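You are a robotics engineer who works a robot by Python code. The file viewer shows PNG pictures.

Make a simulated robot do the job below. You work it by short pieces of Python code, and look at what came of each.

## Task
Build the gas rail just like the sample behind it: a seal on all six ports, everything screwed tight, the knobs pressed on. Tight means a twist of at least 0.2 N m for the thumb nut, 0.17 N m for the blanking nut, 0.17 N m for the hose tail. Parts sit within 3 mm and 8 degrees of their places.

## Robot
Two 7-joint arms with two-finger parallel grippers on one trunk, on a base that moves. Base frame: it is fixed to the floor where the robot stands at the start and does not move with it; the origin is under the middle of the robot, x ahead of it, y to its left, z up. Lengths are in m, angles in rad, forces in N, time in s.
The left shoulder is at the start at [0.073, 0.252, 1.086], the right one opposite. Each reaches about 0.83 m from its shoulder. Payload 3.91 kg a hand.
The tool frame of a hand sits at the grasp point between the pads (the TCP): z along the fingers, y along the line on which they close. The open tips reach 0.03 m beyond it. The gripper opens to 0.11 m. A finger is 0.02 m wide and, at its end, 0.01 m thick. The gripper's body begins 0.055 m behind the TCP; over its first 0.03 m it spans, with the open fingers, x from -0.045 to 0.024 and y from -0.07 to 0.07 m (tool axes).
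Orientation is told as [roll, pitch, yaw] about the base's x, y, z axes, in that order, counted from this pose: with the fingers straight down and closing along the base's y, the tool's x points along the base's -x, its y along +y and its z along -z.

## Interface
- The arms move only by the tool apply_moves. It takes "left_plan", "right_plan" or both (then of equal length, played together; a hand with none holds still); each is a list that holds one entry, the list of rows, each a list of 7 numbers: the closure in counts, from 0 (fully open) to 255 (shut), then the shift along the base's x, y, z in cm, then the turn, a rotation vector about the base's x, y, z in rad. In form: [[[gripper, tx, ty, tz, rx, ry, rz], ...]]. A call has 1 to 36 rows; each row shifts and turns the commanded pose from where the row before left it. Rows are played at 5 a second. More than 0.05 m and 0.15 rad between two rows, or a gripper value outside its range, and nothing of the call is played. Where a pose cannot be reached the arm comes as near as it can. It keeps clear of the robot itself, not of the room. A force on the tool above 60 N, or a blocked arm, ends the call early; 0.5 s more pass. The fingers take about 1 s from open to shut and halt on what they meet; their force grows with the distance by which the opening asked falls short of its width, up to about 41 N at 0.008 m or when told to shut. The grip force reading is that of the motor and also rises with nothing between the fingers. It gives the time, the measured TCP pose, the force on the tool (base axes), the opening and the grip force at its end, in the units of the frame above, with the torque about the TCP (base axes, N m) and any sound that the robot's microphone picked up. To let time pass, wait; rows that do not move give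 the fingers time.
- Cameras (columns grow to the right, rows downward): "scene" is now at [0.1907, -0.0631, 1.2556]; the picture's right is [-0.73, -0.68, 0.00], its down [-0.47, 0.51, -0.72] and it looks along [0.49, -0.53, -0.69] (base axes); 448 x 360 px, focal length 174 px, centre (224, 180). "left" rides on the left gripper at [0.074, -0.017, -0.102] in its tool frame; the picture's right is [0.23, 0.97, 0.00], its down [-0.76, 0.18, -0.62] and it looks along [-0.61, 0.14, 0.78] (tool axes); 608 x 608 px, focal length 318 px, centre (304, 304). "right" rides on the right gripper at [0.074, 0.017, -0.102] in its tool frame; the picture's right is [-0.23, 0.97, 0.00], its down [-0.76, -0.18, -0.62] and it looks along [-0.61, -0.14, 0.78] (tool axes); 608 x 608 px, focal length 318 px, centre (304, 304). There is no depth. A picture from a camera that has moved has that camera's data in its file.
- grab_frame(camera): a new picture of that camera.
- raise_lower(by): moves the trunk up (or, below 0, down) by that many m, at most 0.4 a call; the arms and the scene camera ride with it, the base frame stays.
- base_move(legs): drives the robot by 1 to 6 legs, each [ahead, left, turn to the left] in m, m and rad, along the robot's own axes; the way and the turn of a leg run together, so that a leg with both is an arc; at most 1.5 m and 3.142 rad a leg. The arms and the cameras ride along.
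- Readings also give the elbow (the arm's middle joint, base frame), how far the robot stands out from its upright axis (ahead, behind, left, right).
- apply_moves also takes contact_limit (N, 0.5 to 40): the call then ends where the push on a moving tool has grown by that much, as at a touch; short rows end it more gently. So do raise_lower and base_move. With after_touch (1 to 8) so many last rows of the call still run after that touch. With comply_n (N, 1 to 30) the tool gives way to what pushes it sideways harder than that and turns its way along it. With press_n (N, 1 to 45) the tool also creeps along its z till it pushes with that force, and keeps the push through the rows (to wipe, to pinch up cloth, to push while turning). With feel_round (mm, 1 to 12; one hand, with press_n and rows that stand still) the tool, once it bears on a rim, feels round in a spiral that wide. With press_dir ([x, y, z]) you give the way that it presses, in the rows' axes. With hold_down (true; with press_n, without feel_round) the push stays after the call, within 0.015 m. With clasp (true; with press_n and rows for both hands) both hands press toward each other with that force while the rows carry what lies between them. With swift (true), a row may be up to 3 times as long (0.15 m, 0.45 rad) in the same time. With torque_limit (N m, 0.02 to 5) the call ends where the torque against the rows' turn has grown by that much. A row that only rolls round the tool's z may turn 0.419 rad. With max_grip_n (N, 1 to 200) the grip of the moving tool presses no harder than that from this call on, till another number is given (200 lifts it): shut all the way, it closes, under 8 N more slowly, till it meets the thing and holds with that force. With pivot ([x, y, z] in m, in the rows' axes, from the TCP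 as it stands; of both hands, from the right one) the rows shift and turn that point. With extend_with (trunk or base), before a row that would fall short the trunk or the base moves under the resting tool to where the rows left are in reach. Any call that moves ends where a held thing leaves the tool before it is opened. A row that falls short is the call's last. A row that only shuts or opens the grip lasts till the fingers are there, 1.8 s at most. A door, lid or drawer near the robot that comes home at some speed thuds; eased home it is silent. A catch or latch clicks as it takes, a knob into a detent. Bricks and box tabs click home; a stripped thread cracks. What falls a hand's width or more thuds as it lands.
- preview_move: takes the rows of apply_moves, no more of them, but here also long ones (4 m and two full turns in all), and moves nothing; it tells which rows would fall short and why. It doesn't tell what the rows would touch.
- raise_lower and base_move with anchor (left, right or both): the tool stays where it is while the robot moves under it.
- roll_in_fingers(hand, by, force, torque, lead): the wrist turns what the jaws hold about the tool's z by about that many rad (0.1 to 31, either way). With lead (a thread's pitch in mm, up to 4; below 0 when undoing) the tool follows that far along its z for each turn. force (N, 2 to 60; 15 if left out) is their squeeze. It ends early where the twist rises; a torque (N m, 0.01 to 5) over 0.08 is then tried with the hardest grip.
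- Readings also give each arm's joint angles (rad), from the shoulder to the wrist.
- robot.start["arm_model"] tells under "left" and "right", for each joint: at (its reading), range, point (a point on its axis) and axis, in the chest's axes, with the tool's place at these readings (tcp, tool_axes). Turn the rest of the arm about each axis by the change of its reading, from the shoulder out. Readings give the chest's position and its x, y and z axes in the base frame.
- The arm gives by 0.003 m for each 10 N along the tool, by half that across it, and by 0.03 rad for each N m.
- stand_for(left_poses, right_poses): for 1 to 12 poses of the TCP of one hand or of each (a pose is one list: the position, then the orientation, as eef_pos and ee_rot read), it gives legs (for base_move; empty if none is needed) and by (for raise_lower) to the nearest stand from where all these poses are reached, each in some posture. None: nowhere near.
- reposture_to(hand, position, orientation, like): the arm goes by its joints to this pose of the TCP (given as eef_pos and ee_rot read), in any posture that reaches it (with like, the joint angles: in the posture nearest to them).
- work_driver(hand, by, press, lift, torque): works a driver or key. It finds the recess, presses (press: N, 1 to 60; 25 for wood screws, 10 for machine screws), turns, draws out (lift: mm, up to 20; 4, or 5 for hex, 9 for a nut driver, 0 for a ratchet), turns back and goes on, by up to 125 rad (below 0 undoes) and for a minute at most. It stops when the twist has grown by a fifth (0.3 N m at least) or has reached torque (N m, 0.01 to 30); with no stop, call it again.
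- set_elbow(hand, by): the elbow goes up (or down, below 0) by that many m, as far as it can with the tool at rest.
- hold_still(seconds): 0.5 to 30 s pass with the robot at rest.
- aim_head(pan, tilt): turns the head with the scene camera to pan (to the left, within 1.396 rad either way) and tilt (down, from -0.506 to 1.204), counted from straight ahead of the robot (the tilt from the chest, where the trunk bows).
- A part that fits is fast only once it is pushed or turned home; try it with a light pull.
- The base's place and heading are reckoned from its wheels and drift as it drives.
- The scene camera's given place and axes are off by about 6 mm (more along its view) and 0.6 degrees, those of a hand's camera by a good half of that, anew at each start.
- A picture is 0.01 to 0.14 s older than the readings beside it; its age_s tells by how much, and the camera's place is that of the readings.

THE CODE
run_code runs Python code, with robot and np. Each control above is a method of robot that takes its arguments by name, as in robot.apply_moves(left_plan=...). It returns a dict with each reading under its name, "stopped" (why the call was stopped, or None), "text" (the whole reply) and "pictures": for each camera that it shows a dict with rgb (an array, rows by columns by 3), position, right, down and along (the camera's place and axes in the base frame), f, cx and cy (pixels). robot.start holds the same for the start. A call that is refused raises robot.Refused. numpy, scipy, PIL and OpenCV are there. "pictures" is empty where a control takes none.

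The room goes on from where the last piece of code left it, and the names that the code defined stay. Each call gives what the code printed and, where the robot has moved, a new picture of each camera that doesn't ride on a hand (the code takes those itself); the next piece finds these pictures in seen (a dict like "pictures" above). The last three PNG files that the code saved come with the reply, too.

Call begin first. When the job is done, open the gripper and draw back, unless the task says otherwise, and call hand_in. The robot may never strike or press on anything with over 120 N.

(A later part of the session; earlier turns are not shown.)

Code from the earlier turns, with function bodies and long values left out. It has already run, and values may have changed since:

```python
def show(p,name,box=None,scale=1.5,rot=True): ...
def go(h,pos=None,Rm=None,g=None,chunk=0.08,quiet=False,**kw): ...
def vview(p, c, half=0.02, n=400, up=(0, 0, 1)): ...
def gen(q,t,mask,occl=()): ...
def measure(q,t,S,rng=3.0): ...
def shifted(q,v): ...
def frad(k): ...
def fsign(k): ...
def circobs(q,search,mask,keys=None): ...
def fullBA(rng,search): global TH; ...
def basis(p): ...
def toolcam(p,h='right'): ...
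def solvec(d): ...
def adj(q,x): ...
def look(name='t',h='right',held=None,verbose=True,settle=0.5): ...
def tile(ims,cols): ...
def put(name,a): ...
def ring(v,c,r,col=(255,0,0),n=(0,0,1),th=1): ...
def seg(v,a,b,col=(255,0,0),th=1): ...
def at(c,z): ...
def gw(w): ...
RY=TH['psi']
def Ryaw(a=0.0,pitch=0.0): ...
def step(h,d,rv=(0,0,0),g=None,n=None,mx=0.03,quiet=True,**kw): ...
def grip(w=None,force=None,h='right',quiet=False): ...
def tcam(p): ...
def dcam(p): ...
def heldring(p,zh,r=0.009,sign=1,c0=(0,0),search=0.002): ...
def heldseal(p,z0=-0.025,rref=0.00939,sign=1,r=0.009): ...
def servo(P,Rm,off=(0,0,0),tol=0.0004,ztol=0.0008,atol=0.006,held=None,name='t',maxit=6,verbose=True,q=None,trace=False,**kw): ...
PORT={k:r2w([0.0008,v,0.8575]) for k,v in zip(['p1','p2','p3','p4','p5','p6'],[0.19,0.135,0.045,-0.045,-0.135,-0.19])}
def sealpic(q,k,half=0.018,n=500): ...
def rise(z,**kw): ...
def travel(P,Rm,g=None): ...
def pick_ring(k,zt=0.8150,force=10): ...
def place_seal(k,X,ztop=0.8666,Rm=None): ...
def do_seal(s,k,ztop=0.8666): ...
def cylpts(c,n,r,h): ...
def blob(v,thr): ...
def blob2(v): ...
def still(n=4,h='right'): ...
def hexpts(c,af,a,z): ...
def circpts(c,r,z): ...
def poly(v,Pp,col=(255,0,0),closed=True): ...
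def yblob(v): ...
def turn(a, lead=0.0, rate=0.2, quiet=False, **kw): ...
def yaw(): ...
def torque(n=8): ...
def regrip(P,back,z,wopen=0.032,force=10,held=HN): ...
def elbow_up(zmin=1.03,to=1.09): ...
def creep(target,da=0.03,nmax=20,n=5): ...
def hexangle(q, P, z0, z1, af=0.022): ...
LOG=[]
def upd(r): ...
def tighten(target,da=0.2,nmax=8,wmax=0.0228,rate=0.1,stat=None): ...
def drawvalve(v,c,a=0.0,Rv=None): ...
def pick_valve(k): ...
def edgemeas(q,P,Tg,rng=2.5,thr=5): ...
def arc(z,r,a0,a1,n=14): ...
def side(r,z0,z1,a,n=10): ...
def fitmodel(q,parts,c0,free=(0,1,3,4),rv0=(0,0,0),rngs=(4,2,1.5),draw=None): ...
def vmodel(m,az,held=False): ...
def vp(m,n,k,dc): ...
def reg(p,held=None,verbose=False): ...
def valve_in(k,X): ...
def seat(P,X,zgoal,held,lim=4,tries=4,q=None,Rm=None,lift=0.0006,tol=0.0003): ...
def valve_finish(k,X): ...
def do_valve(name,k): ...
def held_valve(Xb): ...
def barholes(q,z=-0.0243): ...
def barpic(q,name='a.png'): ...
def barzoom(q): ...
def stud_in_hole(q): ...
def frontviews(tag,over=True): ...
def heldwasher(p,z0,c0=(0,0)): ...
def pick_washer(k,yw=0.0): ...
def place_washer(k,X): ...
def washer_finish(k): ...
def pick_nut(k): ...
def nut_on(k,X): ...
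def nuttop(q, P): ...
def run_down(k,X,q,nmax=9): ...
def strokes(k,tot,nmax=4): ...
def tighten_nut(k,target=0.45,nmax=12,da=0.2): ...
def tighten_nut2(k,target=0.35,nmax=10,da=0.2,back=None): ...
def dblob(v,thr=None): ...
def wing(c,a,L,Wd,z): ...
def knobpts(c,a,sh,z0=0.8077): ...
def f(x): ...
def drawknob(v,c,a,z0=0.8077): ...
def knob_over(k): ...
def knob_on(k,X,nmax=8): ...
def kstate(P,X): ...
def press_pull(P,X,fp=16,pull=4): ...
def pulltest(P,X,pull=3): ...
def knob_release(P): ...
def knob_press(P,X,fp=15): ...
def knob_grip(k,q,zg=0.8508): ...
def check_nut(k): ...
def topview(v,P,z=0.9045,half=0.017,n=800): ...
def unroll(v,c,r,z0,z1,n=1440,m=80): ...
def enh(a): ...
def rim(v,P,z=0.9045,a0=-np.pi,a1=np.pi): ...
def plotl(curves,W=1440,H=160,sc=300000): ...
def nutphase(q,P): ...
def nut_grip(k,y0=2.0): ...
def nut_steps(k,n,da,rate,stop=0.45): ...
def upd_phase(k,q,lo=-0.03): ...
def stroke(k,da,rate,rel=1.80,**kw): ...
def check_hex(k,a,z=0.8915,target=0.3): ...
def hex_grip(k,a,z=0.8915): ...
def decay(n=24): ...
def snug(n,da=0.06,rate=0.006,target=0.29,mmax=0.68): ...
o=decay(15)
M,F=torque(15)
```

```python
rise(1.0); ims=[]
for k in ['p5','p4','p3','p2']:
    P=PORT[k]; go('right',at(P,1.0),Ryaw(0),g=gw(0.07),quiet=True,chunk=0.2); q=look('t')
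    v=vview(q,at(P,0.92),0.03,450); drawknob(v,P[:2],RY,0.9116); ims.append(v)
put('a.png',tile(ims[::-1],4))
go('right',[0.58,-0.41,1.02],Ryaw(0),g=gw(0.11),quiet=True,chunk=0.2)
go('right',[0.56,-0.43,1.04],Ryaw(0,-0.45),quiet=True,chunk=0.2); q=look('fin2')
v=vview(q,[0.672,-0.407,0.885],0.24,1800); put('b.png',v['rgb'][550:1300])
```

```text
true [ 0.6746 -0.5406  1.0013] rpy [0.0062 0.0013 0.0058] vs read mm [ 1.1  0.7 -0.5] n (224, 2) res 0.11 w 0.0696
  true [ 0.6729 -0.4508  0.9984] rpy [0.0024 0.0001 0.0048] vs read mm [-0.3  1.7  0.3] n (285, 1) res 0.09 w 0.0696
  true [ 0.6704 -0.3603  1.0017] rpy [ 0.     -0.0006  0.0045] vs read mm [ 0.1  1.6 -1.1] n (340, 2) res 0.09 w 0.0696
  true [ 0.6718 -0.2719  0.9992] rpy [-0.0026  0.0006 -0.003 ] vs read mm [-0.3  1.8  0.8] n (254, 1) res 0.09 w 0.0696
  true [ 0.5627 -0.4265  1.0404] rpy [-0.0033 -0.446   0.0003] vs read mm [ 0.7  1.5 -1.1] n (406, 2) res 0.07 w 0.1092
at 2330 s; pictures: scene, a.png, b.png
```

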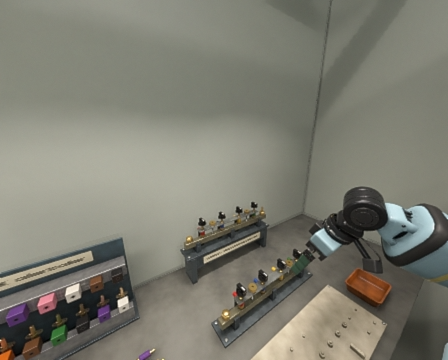

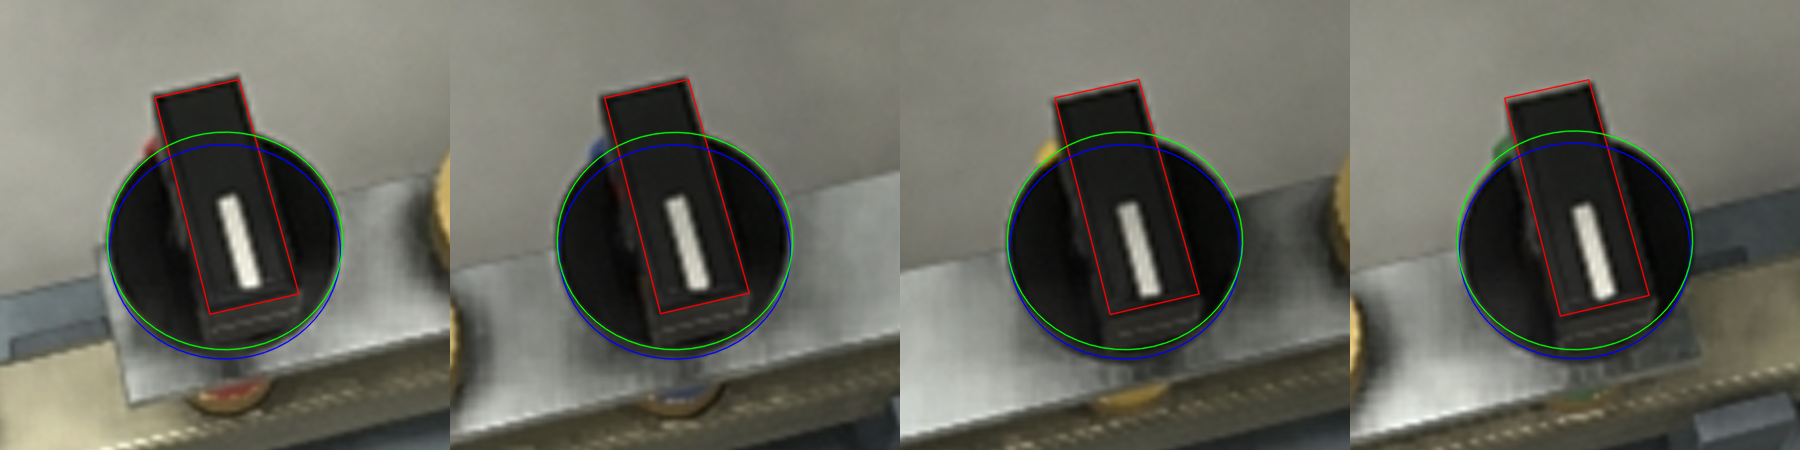

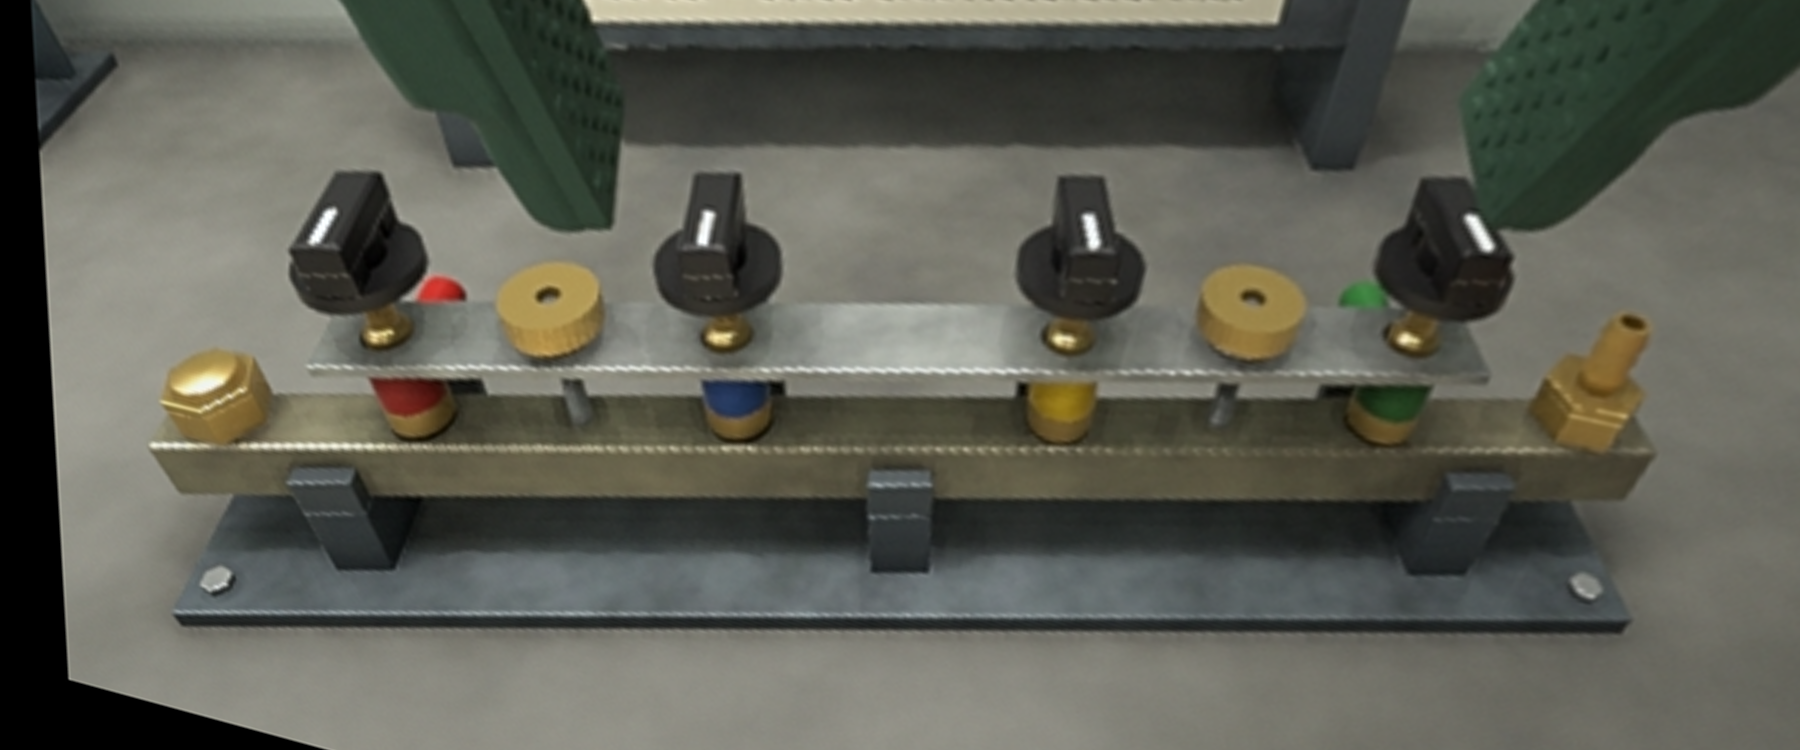

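```python
go('right',[0.52,-0.42,1.10],Ryaw(0),g=0,chunk=0.1)
r=upd(robot.hold_still(seconds=2)); print(r['right_grip_width'],r['left_grip_width'],r['left_eef_pos'])
q=look('fin3'); show(q,'a.png',scale=1.6)
```

```text
t=2331.3 pos=[0.5187, -0.4207, 1.0993] rot=[0.001, -0.005, -0.001] F=[-0.2, 0.1, -0.5] M=[-0.03, 0.02, -0.01] w=0.1092 gf=0.0 elb=[0.2608, -0.5332, 1.1595] | right joints allow a turn about the tool's z of: [2.443, -3.491]
  q [-0.033, 1.559, 0.953, 2.047, 1.787, -1.984, 0.513]
0.1092 0.1099 [0.5069, 0.3031, 1.1425]
  true [ 0.5197 -0.4191  1.0987] rpy [ 0.0004 -0.0059  0.0004] vs read mm [ 0.7  1.5 -0.3] n (51, 1) res 0.08 w 0.1092
at 2334 s; pictures: scene, a.png
```

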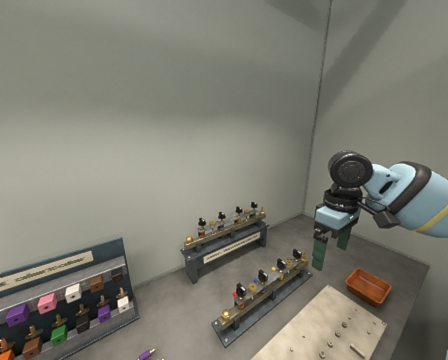

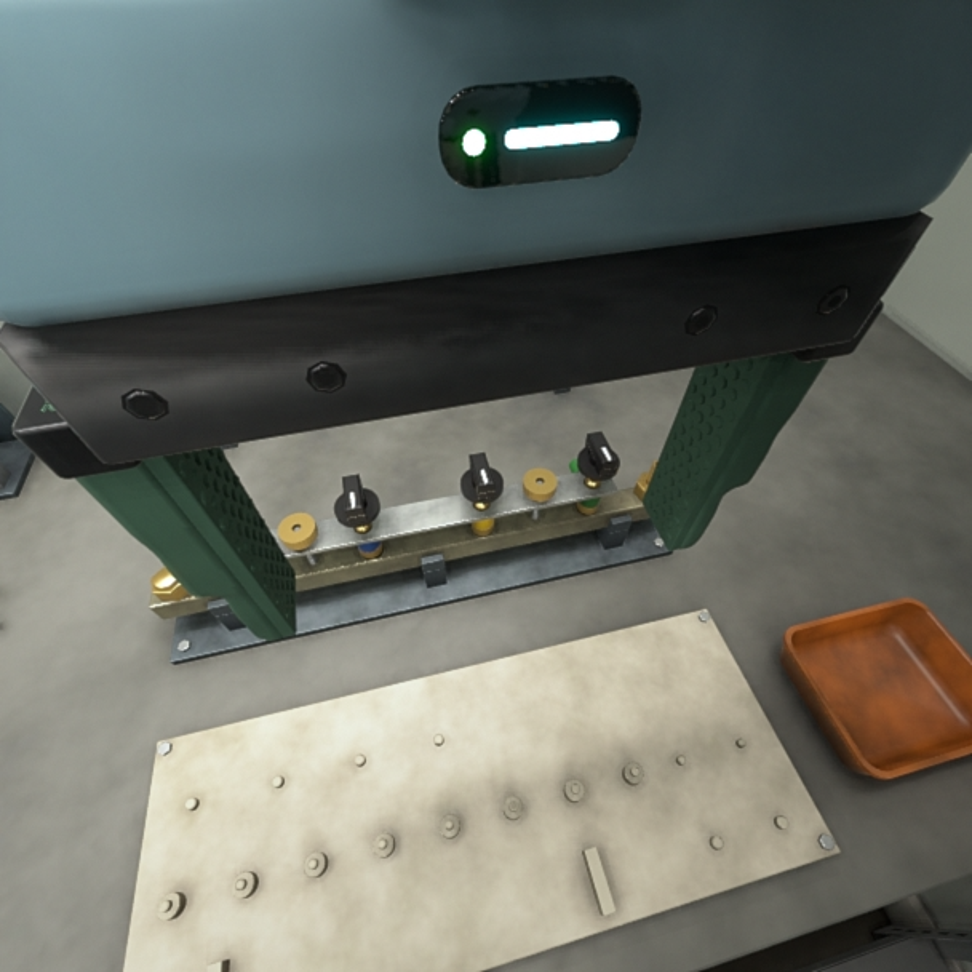

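Request:
hand_in()

```text
Handed in.
```

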